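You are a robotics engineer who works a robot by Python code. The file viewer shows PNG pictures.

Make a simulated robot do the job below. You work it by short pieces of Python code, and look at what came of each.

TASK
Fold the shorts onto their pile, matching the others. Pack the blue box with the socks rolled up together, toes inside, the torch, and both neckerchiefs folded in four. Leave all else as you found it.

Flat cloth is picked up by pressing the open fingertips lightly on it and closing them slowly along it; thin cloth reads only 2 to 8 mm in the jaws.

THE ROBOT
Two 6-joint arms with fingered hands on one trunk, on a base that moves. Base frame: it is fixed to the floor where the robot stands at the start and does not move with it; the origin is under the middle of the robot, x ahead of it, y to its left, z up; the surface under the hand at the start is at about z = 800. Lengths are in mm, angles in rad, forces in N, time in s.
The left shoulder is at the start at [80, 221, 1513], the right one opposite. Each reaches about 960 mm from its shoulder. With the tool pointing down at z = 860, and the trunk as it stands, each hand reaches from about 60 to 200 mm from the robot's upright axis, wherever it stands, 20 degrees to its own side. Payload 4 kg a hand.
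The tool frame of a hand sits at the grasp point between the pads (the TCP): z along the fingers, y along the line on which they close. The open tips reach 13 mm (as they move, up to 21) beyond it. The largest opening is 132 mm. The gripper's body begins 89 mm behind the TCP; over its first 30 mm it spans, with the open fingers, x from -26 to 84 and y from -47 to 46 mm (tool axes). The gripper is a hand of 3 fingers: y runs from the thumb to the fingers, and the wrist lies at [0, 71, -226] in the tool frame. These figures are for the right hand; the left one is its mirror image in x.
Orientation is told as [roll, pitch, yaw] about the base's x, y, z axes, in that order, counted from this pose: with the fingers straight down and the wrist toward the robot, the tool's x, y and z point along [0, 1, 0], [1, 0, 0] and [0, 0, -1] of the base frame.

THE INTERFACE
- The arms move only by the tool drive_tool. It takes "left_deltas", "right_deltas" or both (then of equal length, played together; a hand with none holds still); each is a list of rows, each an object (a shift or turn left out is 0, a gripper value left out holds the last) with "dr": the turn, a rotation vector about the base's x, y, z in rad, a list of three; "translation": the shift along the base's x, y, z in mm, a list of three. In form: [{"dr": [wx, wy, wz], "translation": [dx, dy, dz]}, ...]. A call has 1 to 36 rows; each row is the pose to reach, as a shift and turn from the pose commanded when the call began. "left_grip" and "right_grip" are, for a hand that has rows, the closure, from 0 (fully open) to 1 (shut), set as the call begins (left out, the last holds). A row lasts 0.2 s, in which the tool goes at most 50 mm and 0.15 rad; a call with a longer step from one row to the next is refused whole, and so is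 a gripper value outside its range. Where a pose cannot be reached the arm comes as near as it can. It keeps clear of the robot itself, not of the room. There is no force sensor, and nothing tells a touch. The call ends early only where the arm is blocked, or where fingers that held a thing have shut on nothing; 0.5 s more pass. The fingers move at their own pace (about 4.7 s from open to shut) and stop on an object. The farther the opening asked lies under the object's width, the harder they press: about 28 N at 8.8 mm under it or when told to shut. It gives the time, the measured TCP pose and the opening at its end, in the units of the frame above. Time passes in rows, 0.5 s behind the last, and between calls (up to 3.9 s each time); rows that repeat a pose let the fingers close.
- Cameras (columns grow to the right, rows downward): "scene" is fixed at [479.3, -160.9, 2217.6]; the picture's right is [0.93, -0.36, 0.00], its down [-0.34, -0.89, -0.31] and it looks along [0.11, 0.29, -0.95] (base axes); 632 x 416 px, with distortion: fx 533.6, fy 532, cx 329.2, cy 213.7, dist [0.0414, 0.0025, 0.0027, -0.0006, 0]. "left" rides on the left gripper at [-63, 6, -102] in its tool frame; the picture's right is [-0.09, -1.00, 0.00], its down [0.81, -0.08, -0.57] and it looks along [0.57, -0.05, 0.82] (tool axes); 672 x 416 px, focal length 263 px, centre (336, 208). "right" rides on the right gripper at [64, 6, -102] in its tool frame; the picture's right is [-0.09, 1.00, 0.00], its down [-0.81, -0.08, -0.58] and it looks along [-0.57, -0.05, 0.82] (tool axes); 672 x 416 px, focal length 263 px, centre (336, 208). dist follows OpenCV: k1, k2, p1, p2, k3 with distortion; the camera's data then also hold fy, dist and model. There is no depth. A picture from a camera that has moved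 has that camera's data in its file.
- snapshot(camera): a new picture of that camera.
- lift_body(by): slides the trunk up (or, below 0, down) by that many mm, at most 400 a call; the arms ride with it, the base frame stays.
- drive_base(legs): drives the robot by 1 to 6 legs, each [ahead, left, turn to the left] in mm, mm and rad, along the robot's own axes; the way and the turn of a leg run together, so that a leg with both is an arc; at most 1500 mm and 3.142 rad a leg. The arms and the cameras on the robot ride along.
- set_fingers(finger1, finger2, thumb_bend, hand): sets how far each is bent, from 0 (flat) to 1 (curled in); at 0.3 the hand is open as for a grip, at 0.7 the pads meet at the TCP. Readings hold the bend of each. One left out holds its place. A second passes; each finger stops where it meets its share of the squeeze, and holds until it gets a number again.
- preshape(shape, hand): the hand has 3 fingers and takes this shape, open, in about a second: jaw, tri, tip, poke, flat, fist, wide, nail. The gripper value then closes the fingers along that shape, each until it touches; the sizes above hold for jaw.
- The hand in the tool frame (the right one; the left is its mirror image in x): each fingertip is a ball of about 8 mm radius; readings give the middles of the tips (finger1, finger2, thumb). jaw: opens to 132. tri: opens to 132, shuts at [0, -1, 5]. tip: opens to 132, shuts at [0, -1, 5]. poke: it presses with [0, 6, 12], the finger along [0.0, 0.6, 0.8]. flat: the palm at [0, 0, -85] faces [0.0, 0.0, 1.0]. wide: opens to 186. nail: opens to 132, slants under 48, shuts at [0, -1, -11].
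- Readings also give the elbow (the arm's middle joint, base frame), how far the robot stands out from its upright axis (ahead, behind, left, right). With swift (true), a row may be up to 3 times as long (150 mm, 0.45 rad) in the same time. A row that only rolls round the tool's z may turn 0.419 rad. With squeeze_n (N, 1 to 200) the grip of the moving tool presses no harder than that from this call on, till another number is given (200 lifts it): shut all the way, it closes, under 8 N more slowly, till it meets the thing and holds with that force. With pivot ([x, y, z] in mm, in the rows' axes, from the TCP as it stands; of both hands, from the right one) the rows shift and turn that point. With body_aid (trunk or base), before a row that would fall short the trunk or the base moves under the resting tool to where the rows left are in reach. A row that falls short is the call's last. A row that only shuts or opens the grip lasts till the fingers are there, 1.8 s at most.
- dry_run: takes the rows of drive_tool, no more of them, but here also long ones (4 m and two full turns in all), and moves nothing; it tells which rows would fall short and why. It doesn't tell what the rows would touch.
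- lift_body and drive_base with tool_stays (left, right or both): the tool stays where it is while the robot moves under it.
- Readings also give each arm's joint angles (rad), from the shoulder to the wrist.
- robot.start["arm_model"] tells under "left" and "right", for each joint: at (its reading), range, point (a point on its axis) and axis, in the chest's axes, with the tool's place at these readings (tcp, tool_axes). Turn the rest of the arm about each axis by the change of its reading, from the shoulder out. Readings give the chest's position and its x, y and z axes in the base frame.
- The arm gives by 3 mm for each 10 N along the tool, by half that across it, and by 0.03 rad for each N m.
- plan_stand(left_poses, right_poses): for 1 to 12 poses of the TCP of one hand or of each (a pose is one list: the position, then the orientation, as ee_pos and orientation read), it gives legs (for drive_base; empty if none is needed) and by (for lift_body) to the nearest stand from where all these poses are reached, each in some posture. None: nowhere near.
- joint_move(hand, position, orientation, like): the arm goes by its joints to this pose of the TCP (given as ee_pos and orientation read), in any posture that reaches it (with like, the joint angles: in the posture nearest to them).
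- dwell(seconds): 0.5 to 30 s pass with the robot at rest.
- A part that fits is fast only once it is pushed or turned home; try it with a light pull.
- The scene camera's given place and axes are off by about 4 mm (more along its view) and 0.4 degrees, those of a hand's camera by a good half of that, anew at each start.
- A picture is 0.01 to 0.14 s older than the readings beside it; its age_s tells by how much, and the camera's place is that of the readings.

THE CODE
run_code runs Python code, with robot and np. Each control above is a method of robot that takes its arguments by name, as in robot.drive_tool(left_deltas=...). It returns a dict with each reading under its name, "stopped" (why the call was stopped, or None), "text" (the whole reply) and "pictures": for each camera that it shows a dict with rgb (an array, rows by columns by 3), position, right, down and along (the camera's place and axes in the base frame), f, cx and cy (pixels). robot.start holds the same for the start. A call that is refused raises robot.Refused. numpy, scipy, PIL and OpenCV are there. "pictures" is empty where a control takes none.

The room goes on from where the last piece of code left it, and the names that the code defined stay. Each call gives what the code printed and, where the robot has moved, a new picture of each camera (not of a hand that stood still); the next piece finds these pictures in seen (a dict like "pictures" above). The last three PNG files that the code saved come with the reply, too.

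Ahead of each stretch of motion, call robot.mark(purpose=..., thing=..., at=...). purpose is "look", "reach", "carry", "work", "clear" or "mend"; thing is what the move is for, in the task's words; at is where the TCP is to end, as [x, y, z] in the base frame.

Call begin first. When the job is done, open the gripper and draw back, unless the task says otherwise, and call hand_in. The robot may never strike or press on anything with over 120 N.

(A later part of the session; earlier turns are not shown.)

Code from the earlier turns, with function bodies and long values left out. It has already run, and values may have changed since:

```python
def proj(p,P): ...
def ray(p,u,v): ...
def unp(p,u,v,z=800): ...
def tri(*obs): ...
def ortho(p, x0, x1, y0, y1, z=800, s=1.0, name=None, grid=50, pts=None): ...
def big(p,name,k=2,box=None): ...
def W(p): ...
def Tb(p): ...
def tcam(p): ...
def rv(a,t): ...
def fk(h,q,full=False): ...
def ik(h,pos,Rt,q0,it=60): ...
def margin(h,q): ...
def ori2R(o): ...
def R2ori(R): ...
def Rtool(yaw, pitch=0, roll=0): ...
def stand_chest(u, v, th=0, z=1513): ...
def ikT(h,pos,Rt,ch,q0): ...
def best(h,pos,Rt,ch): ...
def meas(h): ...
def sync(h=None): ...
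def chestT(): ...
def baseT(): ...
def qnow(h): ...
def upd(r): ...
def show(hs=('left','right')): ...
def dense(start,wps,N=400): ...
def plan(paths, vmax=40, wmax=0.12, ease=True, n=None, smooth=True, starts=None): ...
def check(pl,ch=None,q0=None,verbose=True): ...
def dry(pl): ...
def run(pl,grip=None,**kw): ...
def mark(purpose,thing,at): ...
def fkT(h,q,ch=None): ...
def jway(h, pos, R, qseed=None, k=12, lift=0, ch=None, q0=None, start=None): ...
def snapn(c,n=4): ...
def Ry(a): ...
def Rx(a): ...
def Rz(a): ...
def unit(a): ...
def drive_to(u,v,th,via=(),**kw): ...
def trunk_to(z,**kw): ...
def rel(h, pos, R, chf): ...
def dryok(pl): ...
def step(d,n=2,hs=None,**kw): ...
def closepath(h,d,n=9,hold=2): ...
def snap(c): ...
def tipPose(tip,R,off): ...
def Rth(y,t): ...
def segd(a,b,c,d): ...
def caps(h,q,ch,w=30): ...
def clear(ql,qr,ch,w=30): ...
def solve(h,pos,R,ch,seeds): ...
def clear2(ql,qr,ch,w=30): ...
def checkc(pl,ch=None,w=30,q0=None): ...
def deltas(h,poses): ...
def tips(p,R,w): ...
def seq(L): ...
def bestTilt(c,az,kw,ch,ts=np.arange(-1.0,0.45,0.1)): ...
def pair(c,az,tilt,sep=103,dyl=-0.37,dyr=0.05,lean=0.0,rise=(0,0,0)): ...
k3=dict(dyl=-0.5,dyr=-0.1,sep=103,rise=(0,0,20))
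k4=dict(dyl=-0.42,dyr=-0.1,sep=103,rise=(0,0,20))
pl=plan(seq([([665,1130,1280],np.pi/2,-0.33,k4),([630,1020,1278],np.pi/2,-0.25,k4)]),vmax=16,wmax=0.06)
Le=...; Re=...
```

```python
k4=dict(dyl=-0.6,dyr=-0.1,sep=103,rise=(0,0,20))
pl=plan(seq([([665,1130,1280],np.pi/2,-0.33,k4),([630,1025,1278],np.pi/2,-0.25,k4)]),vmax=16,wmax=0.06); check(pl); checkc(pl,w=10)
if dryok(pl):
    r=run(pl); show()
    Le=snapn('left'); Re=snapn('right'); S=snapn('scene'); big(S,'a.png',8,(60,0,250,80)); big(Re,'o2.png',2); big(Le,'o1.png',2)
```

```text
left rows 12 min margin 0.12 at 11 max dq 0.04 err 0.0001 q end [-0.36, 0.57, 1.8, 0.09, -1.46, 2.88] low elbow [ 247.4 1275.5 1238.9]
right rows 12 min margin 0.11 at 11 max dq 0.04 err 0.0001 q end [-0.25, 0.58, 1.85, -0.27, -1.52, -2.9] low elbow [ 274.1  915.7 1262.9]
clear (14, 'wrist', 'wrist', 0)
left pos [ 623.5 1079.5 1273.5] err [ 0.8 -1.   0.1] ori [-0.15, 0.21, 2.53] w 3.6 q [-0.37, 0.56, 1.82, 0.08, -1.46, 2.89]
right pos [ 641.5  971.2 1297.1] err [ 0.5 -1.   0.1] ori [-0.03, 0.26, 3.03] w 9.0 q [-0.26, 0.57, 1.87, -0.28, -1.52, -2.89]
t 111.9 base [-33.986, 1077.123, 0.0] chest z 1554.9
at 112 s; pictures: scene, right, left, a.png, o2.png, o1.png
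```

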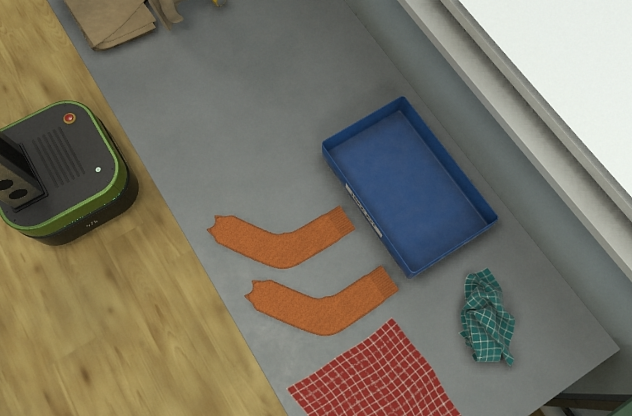

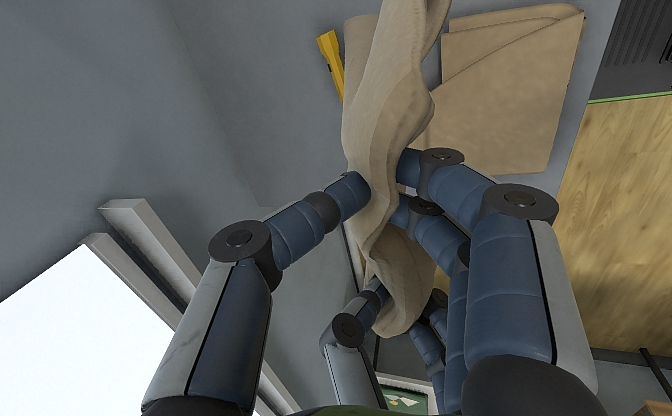

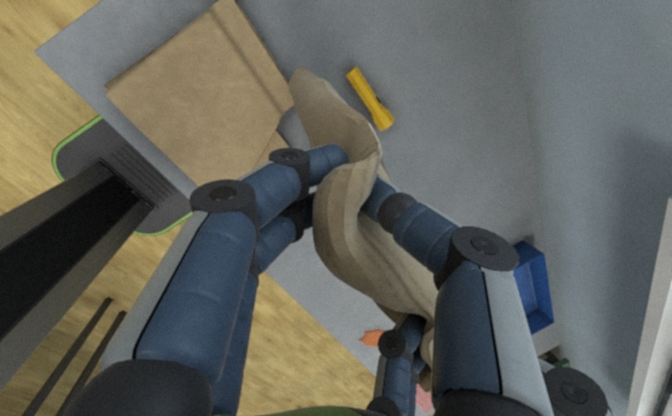

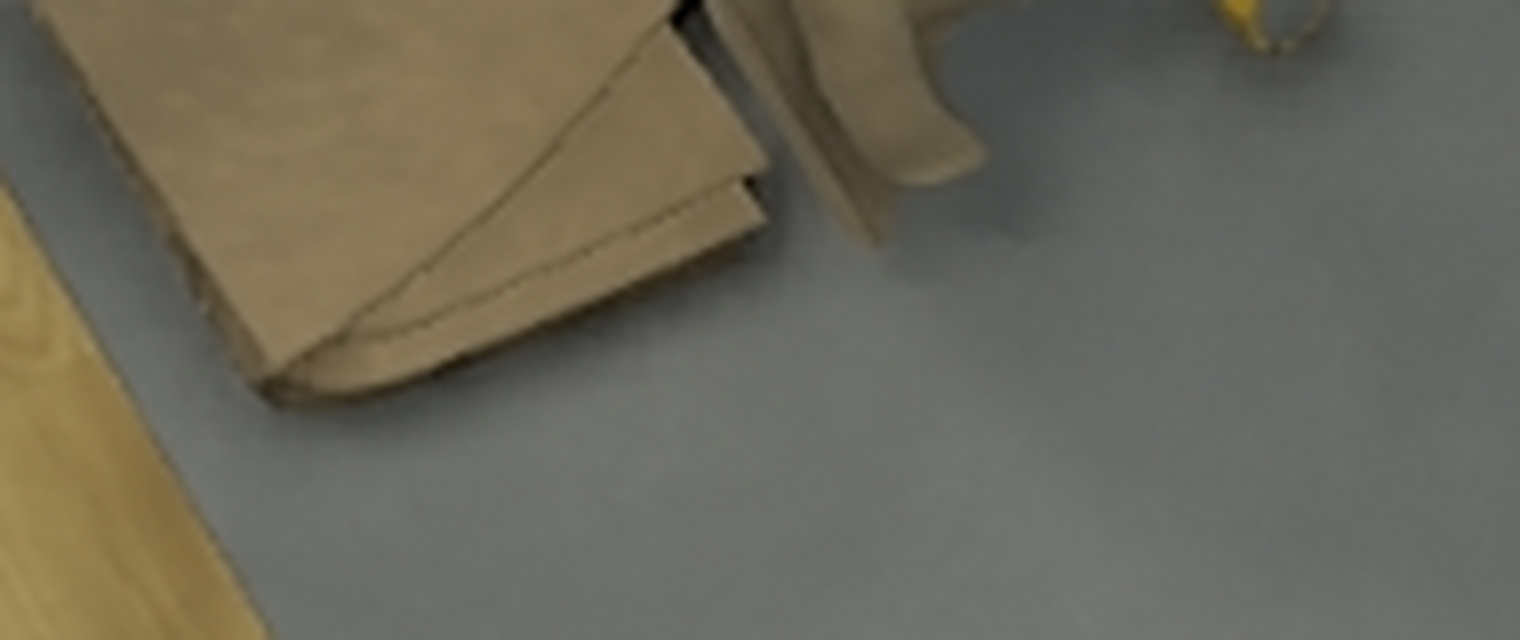

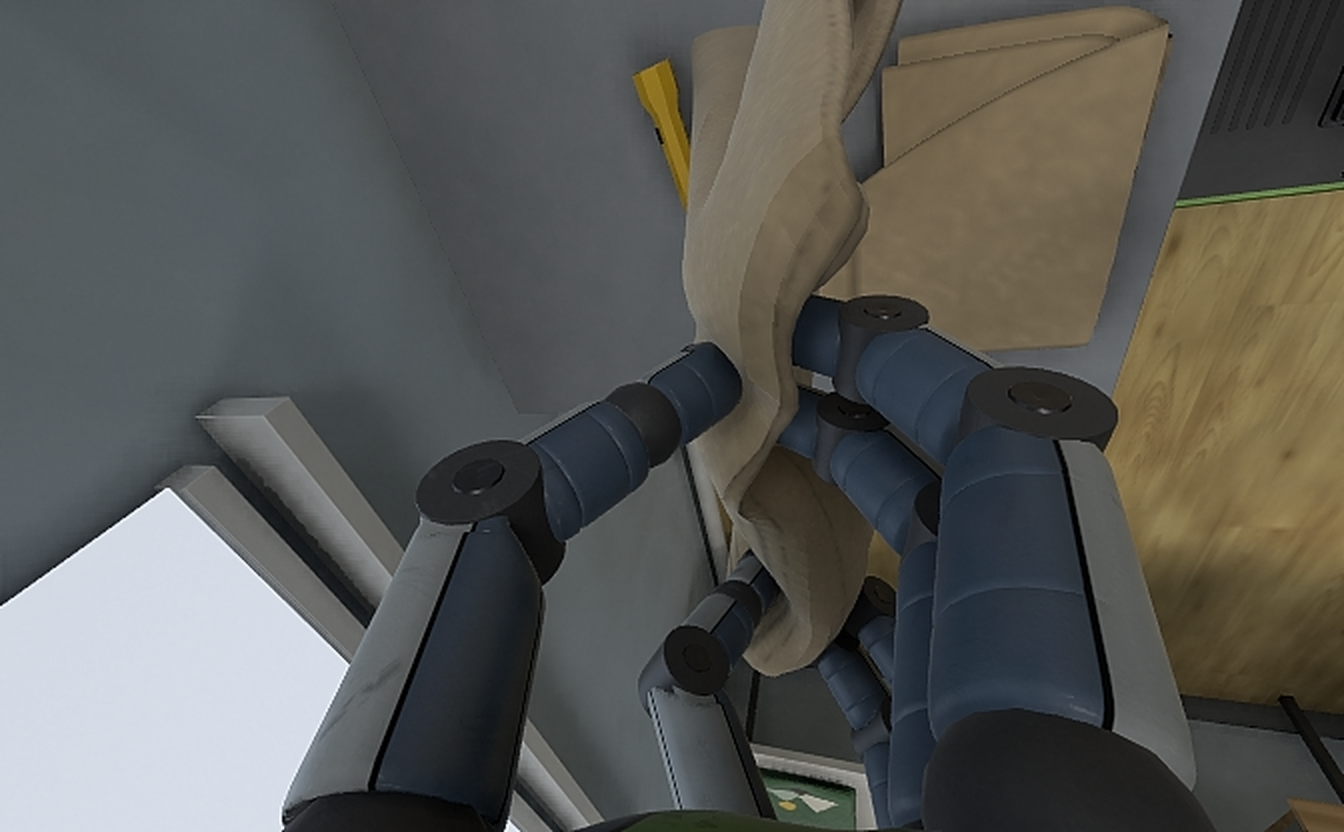

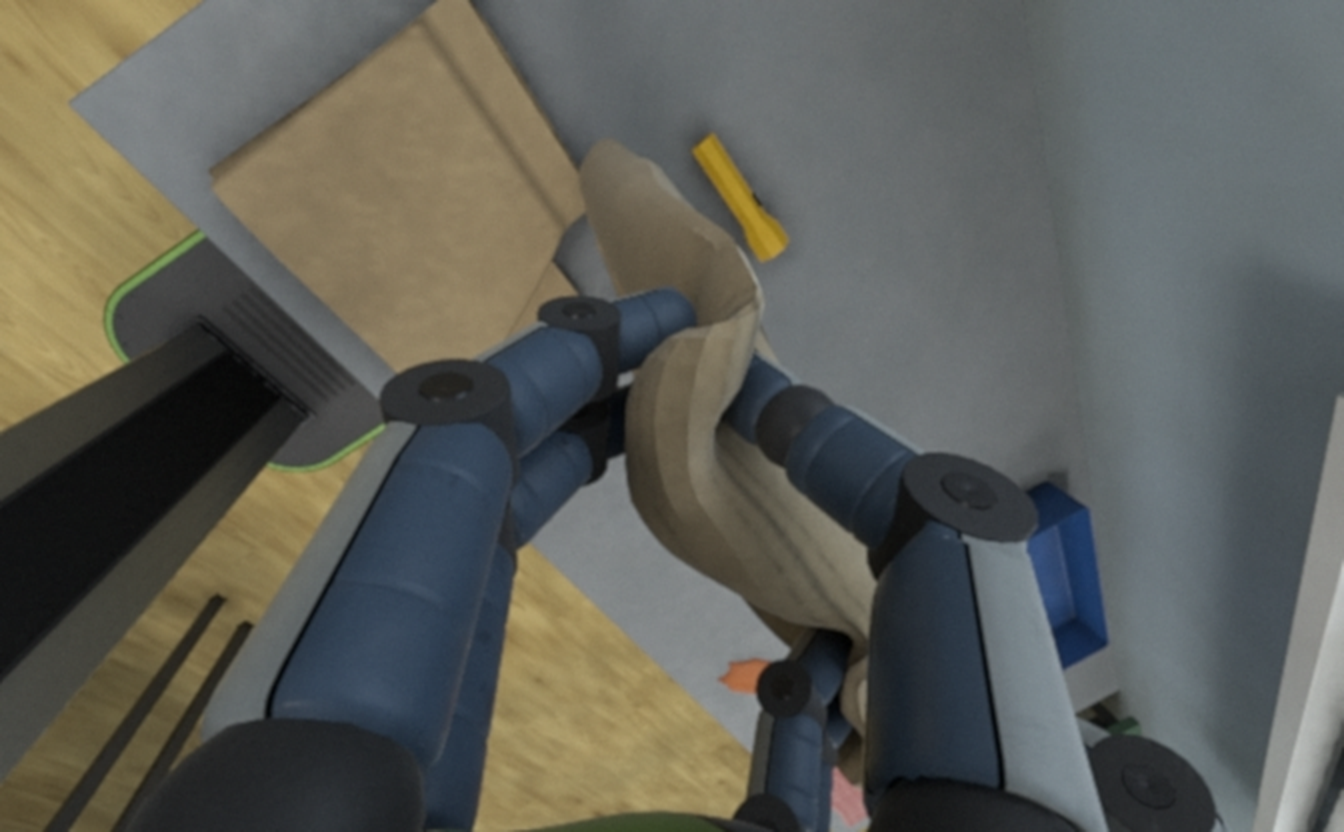

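```python
k5=dict(dyl=-0.55,dyr=-0.08,sep=103,rise=(0,0,20))
L=[([655,1075,1222],np.pi/2,-0.25,k5),([615,1090,1195],np.pi/2,-0.28,k5),([490,1135,1165],np.pi/2,-0.35,k5)]
pl=plan(seq(L),vmax=15,wmax=0.06); check(pl); checkc(pl,w=10)
if dryok(pl):
    mark('work','shorts',[560,1110,845]); r=run(pl); show()
    Le=snapn('left'); Re=snapn('right'); S=snapn('scene'); ortho(S,300,750,800,1250,z=820,name='a.png',s=2); ortho(Le,300,750,850,1330,z=820,name='o1.png',s=2); ortho(Re,300,750,850,1330,z=820,name='o2.png',s=2)
```

```text
left rows 20 min margin 0.12 at 0 max dq 0.05 err 0.0002 q end [-0.22, -0.06, 2.27, 0.17, -1.21, 2.77] low elbow [  57.4 1293.  1178.7]
right rows 20 min margin 0.11 at 0 max dq 0.04 err 0.0000 q end [-0.64, 0.16, 2.07, -0.61, -1.36, -2.57] low elbow [ 122.4  913.2 1191.2]
clear (17, 'wrist', 'wrist', 4)
left pos [ 482.4 1190.2 1159.7] err [0.4 0.  0.2] ori [-0.19, 0.3, 2.56] w 3.5 q [-0.23, -0.06, 2.28, 0.17, -1.22, 2.77]
right pos [ 501.  1082.4 1185.4] err [ 0.9 -0.   0.3] ori [-0.03, 0.35, 3.05] w 9.0 q [-0.64, 0.16, 2.08, -0.62, -1.36, -2.56]
t 119.2 base [-33.986, 1077.123, 0.0] chest z 1554.9
at 119 s; pictures: scene, right, left, a.png, o1.png, o2.png
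```

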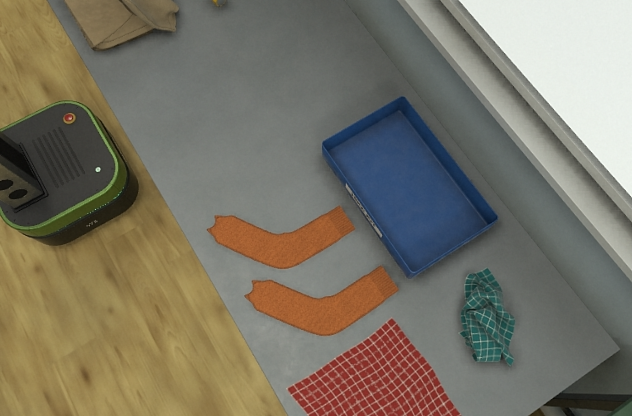

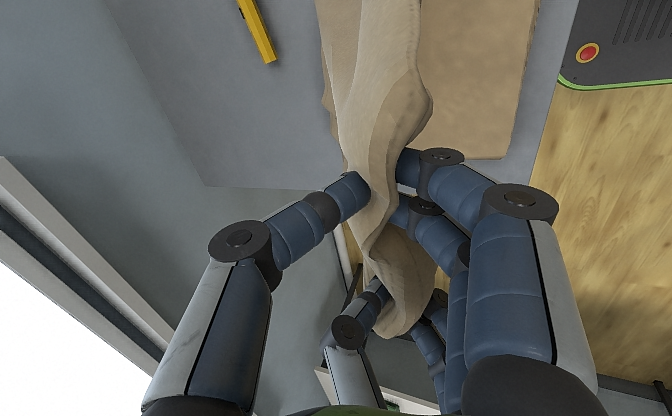

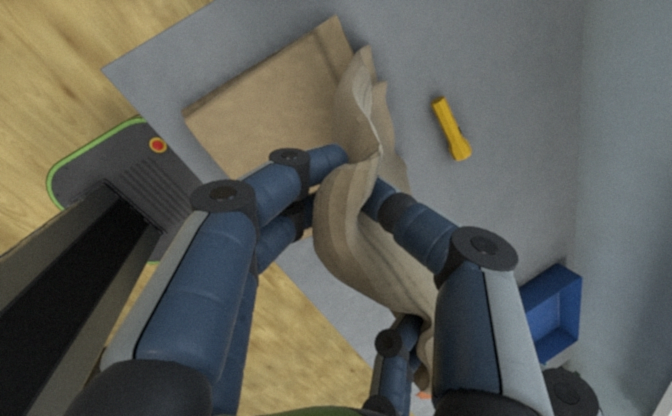

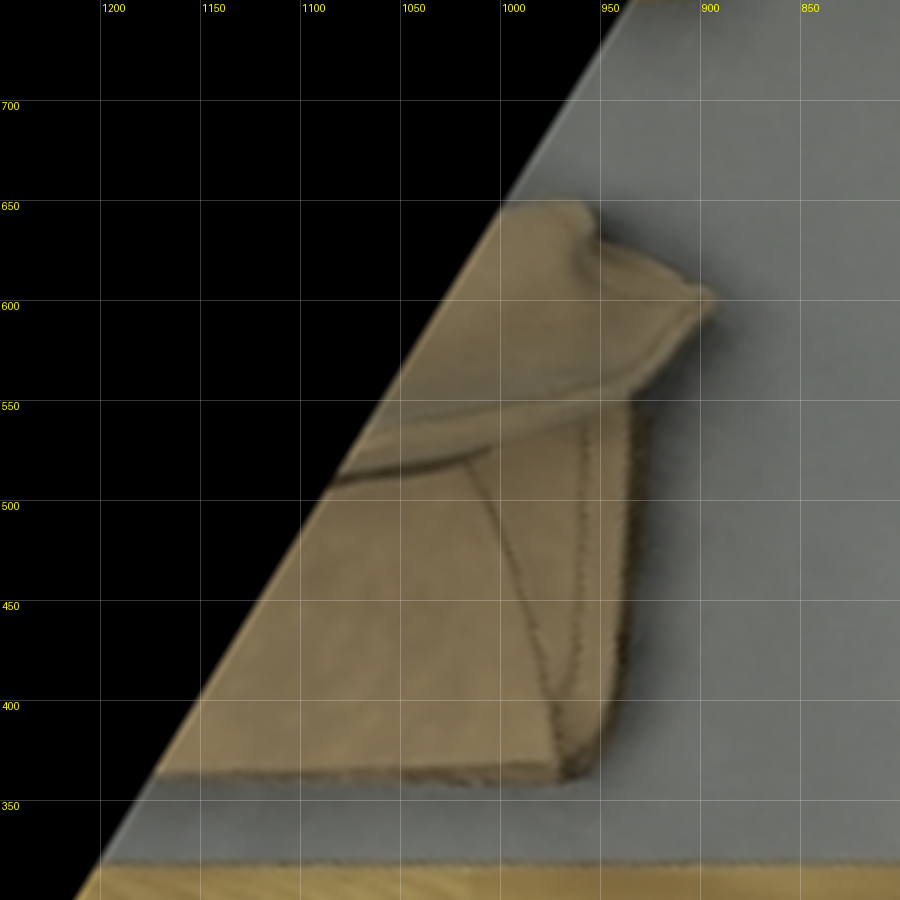

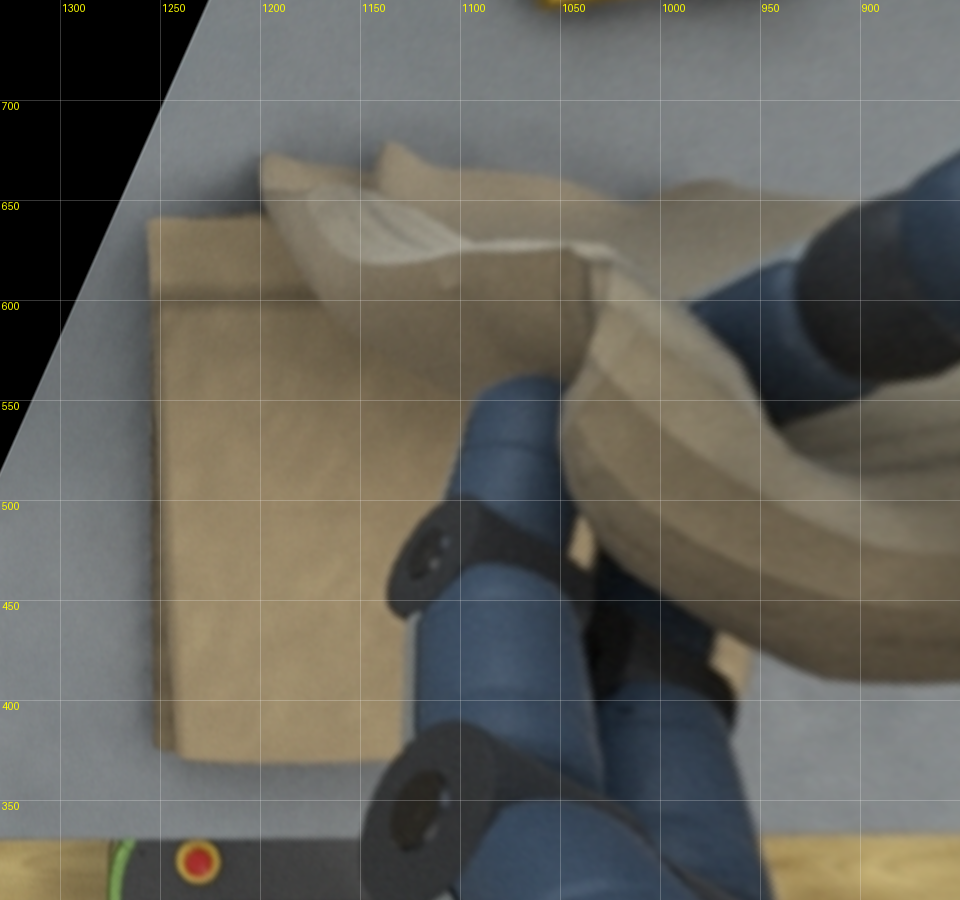

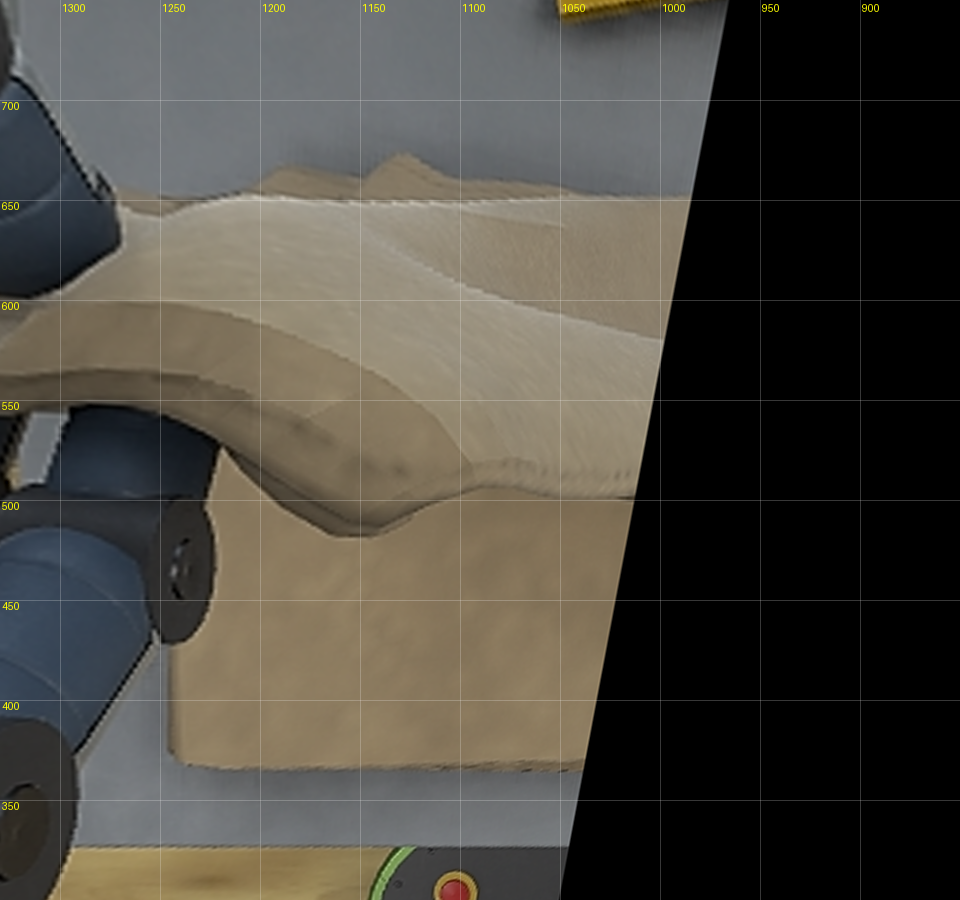

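```python
L=[([410,1168,1152],np.pi/2,-0.5,k5)]
pl=plan(seq(L),vmax=13,wmax=0.06); check(pl); checkc(pl,w=10)
if dryok(pl):
    r=run(pl); show()
    Le=snapn('left'); Re=snapn('right'); S=snapn('scene'); ortho(S,300,750,800,1250,z=820,name='a.png',s=2); ortho(Le,300,750,850,1330,z=820,name='o1.png',s=2); ortho(Re,300,750,850,1330,z=820,name='o2.png',s=2)
```

```text
left rows 9 min margin 0.11 at 8 max dq 0.05 err 0.0002 q end [-0.18, -0.43, 2.45, 0.23, -0.9, 2.64] low elbow [  36.7 1298.3 1178.3]
right rows 9 min margin 0.39 at 8 max dq 0.04 err 0.0001 q end [-0.91, -0.02, 2.18, -0.91, -1.33, -2.32] low elbow [  61.   879.7 1179.6]
clear (17, 'wrist', 'wrist', 0)
left pos [ 402.1 1223.  1146. ] err [ 0.7 -0.2  0.7] ori [-0.28, 0.42, 2.53] w 3.6 q [-0.19, -0.44, 2.46, 0.22, -0.9, 2.65]
right pos [ 419.4 1115.4 1174. ] err [ 0.9 -0.   0.5] ori [-0.04, 0.5, 3.04] w 8.8 q [-0.92, -0.02, 2.18, -0.92, -1.34, -2.31]
t 121.7 base [-33.986, 1077.123, 0.0] chest z 1554.9
at 122 s; pictures: scene, right, left, a.png, o1.png, o2.png
```

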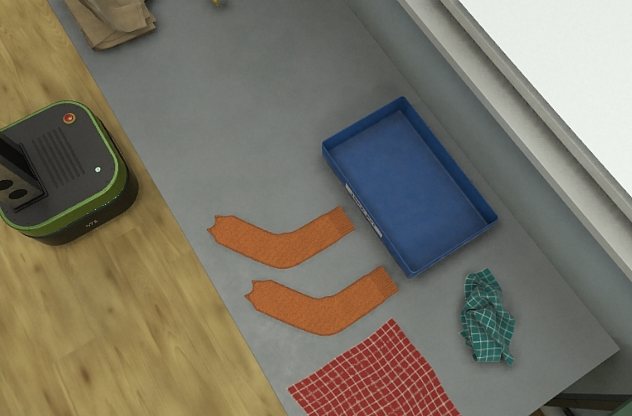

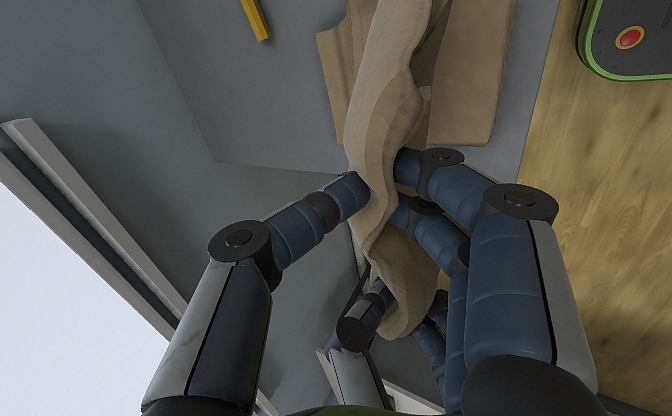

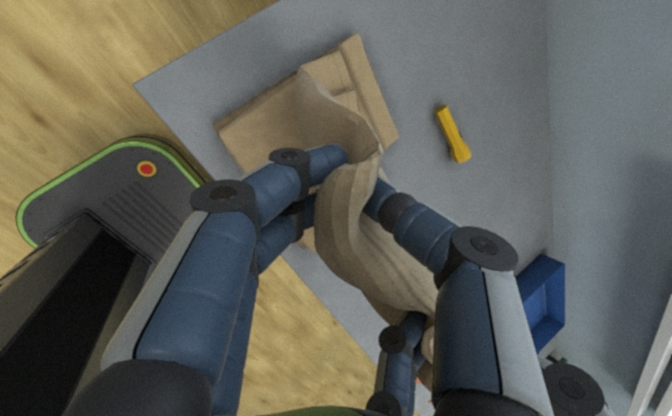

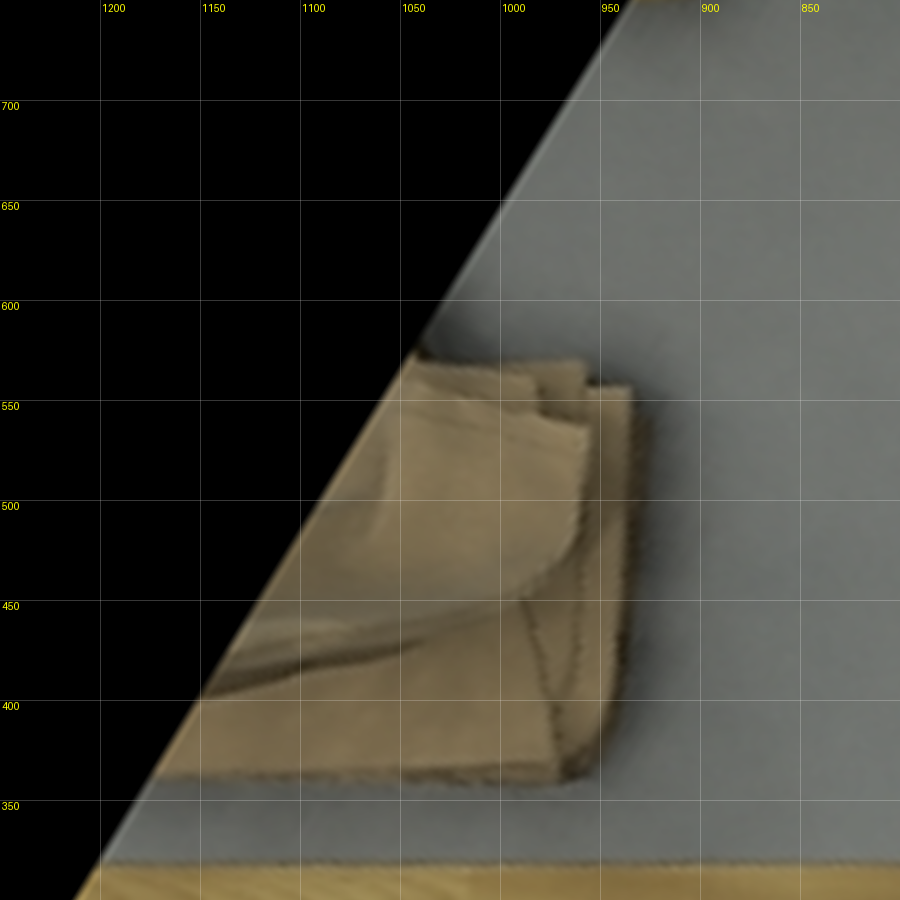

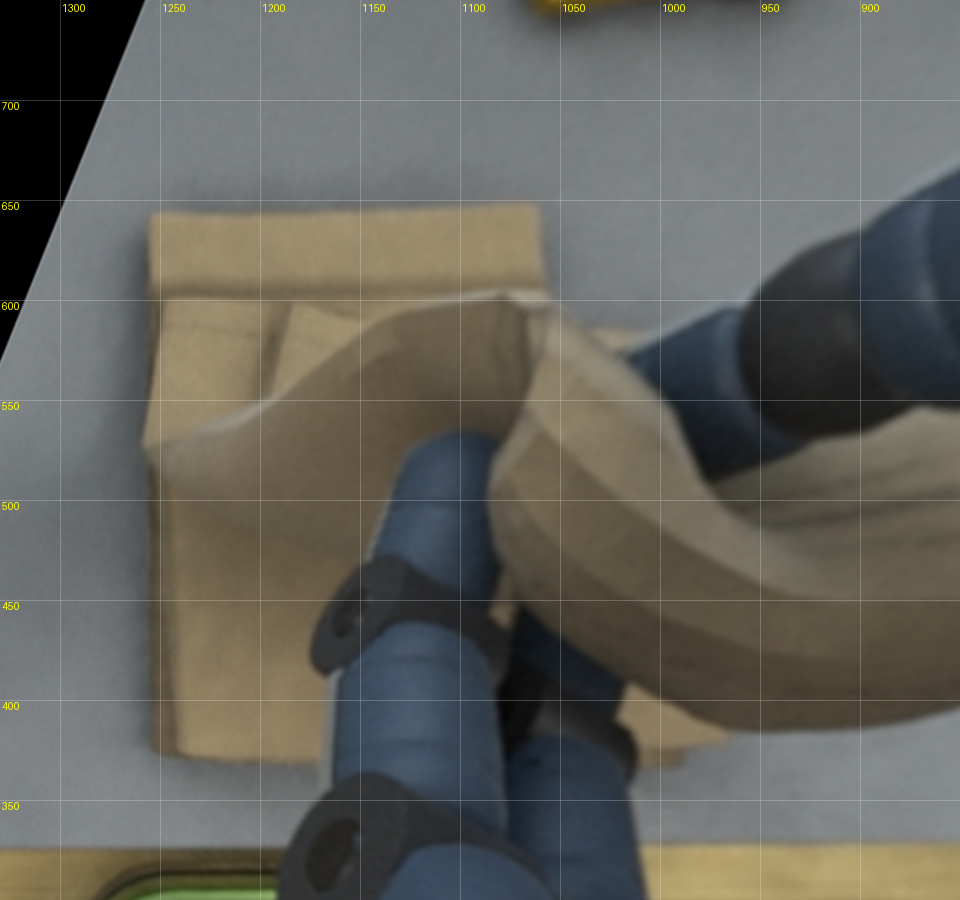

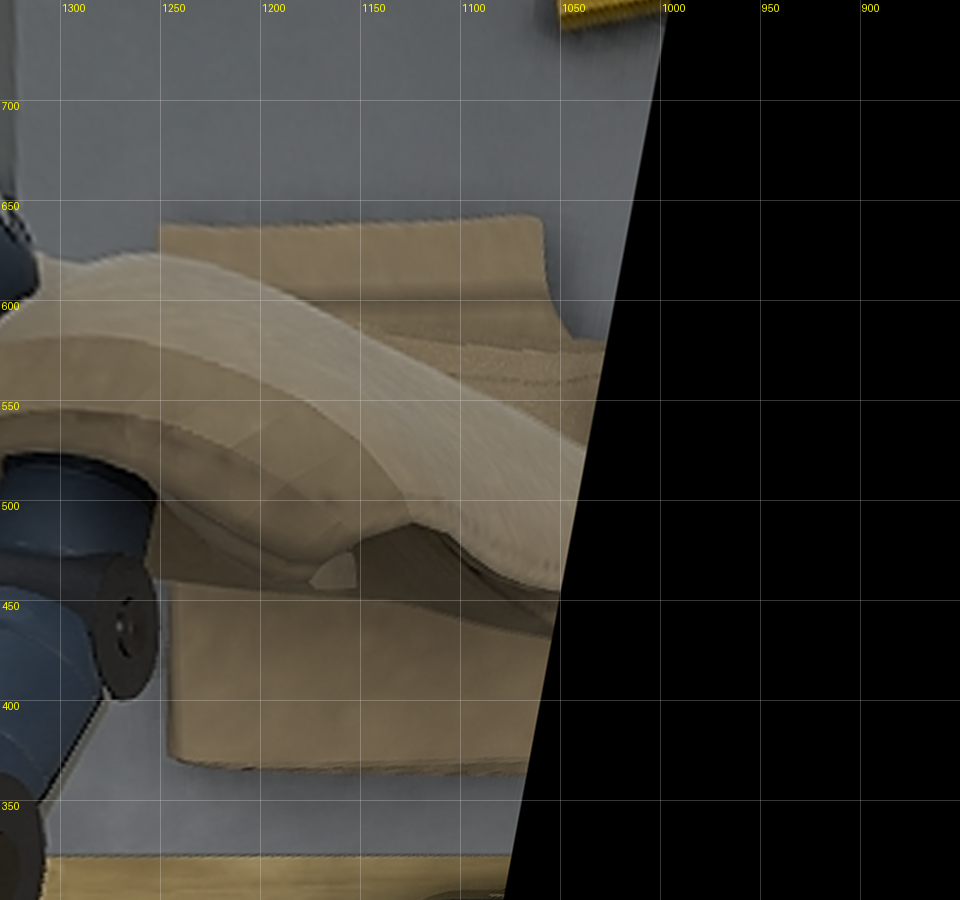

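```python
k6=dict(dyl=-0.55,dyr=-0.08,sep=103,rise=(0,0,2))
pl=plan(seq([([396,1158,1146],np.pi/2,-0.56,k6)]),vmax=10,wmax=0.05); check(pl)
if dryok(pl):
    r=run(pl); r=trunk_to(1480); snap('scene'); sync(); show()
    k7=dict(dyl=-0.52,dyr=-0.08,sep=103,rise=(0,0,10))
    pl=plan(seq([([372,1158,1025],np.pi/2,-0.33,k7)]),vmax=12,wmax=0.06); check(pl)
    if dryok(pl):
        r=run(pl); show()
    Le=snapn('left'); Re=snapn('right'); S=snapn('scene'); ortho(S,300,750,800,1250,z=820,name='a.png',s=2); ortho(Le,300,750,850,1330,z=820,name='o1.png',s=2); ortho(Re,300,750,850,1330,z=820,name='o2.png',s=2)
```

```text
left rows 4 min margin 0.09 at 3 max dq 0.04 err 0.0001 q end [-0.26, -0.5, 2.47, 0.14, -0.78, 2.7] low elbow [ -82.3 1321.5 1199.4]
right rows 4 min margin 0.38 at 3 max dq 0.03 err 0.0000 q end [-0.95, -0.11, 2.19, -0.99, -1.27, -2.22] low elbow [  39.5  853.6 1178.5]
left pos [ 387.1 1213.2 1074.2] err [0. 0. 0.] ori [-0.32, 0.47, 2.52] w 3.5 q [-0.27, -0.51, 2.49, 0.12, -0.78, 2.71]
right pos [ 404.4 1105.5 1085.6] err [0. 0. 0.] ori [-0.05, 0.56, 3.04] w 9.0 q [-0.96, -0.11, 2.2, -1.01, -1.28, -2.22]
t 125.5 base [-33.986, 1077.123, 0.0] chest z 1480.0
left rows 7 min margin 0.09 at 0 max dq 0.03 err 0.0001 q end [-0.25, -0.46, 2.41, 0.14, -0.96, 2.79] low elbow [ -88.9 1330.1 1127.5]
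right rows 7 min margin 0.38 at 0 max dq 0.04 err 0.0001 q end [-0.9, -0.09, 2.14, -0.79, -1.38, -2.28] low elbow [  40.5  854.9 1103.5]
left pos [ 364.1 1211.6 1023.6] err [ 0.1 -1.4 -1.1] ori [-0.17, 0.29, 2.6] w 3.5 q [-0.26, -0.48, 2.42, 0.13, -0.94, 2.8]
right pos [ 382.6 1103.8 1039.7] err [ 0.3 -1.7 -0.2] ori [-0.03, 0.33, 3.06] w 9.0 q [-0.91, -0.1, 2.16, -0.81, -1.38, -2.27]
t 128.1 base [-33.986, 1077.123, 0.0] chest z 1480.3
at 128 s; pictures: scene, right, left, a.png, o1.png, o2.png
```

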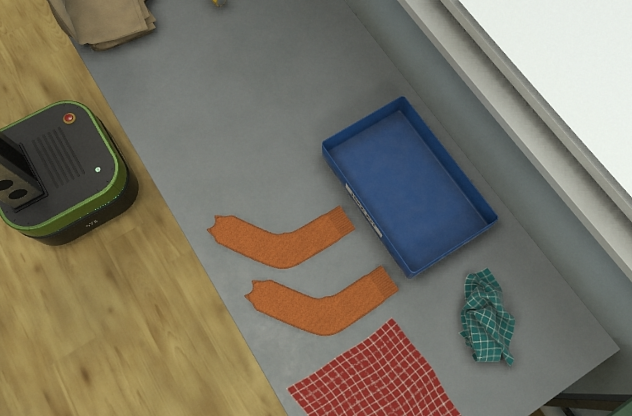

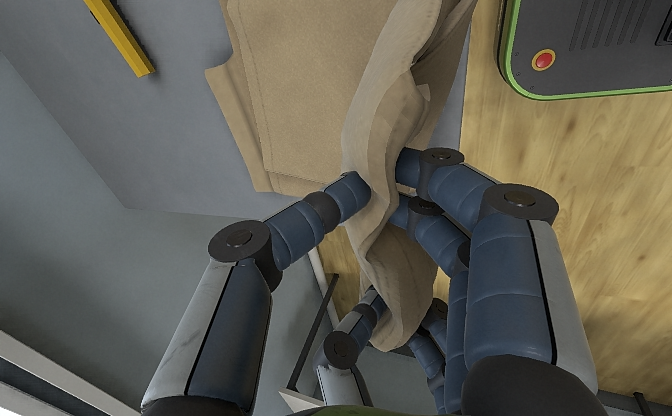

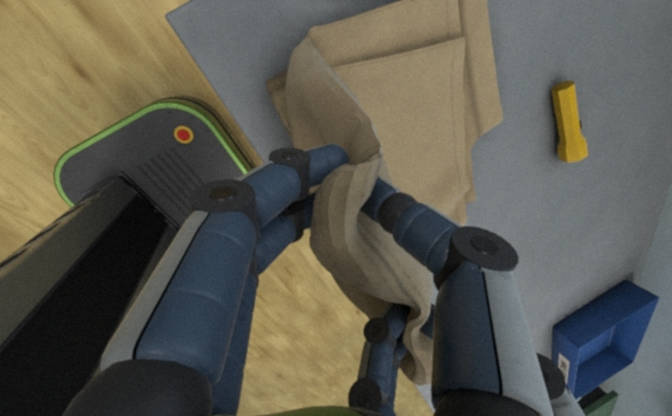

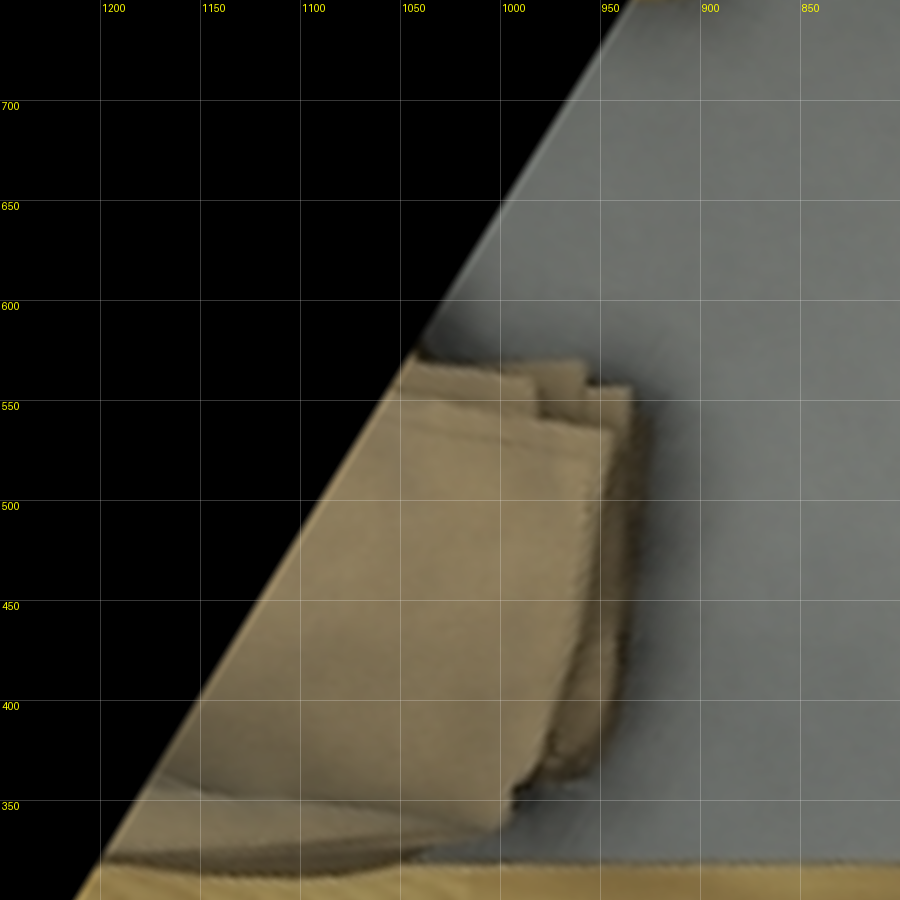

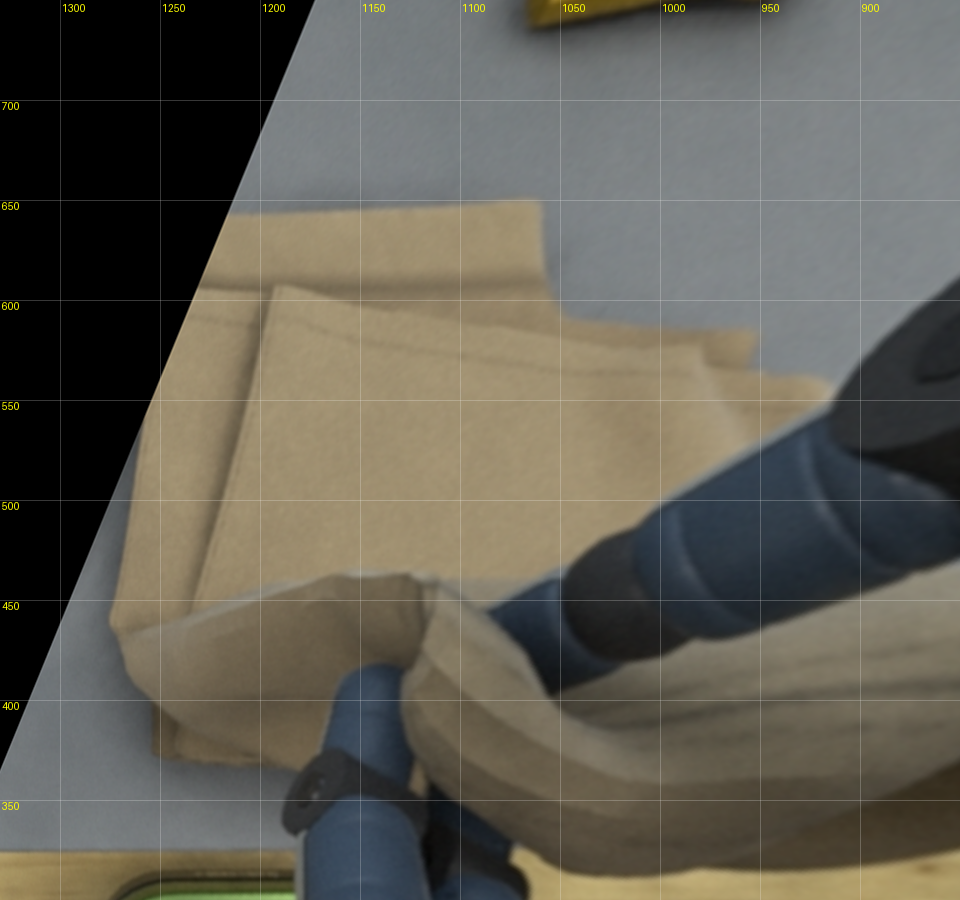

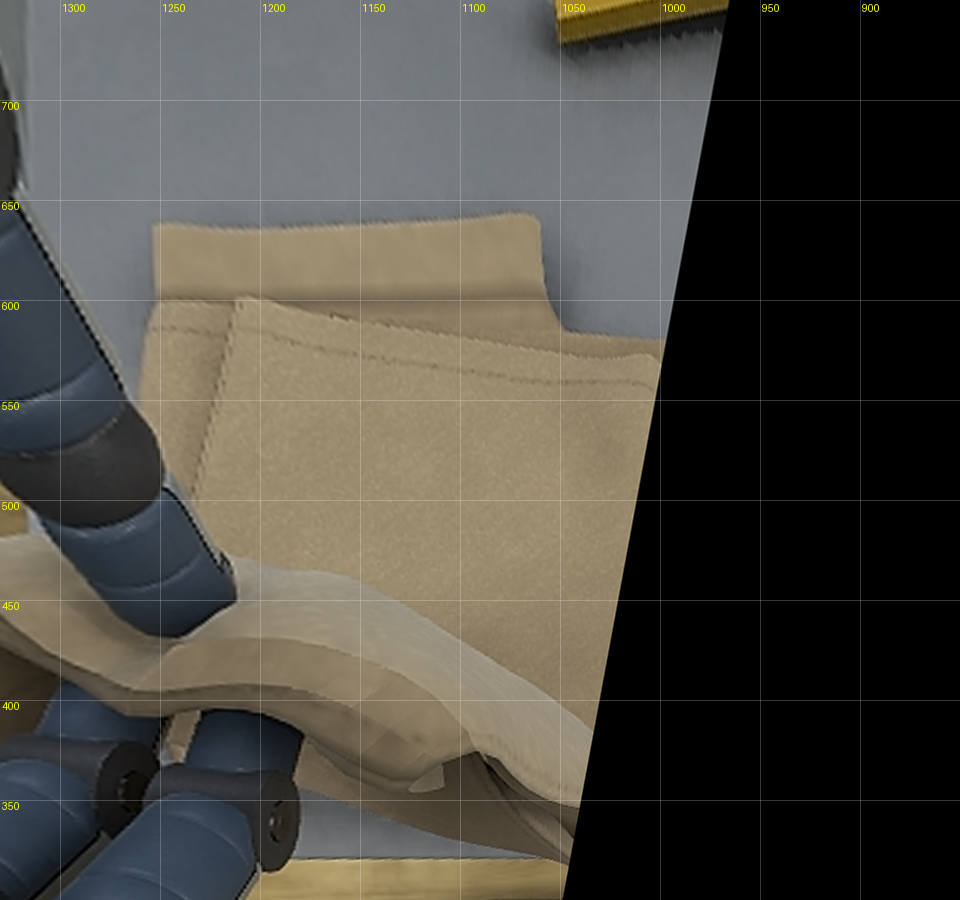

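```python
k8=dict(dyl=-0.48,dyr=-0.1,sep=103,rise=(8,0,2))
L=[([465,1160,945],np.pi/2,-0.02,dict(dyl=-0.5,dyr=-0.1,sep=103,rise=(5,0,6))),([560,1161,850],np.pi/2,0.32,k8)]
pl=plan(seq(L),vmax=16,wmax=0.06); check(pl); checkc(pl,w=10)
if dryok(pl):
    r=run(pl); show()
    Le=snapn('left'); Re=snapn('right'); S=snapn('scene'); ortho(S,300,750,800,1250,z=825,name='a.png',s=2); big(Le,'o1.png',2); big(Re,'o2.png',2)
```

```text
left rows 19 min margin 0.18 at 0 max dq 0.12 err 0.0000 q end [-0.09, 0.42, 1.07, 0.3, -1.17, 2.73] low elbow [  36.  1297.8 1103.8]
right rows 19 min margin 0.36 at 18 max dq 0.20 err 0.0001 q end [-0.45, 0.8, 0.39, -0.28, -0.9, -2.47] low elbow [  47.1  863.1 1104. ]
clear (11, 'wrist', 'wrist', 9)
left pos [ 551.8 1214.4  857.1] err [-0.5 -1.3 -0.5] ori [0.16, -0.28, 2.64] w 3.6 q [-0.1, 0.4, 1.12, 0.3, -1.18, 2.74]
right pos [ 577.8 1106.8  853.9] err [-0.4 -1.4  1.3] ori [0.03, -0.32, 3.04] w 9.5 q [-0.45, 0.74, 0.54, -0.26, -0.98, -2.49]
t 132.8 base [-34.104, 1077.045, 0.0] chest z 1480.4
at 133 s; pictures: scene, right, left, a.png, o1.png, o2.png
```

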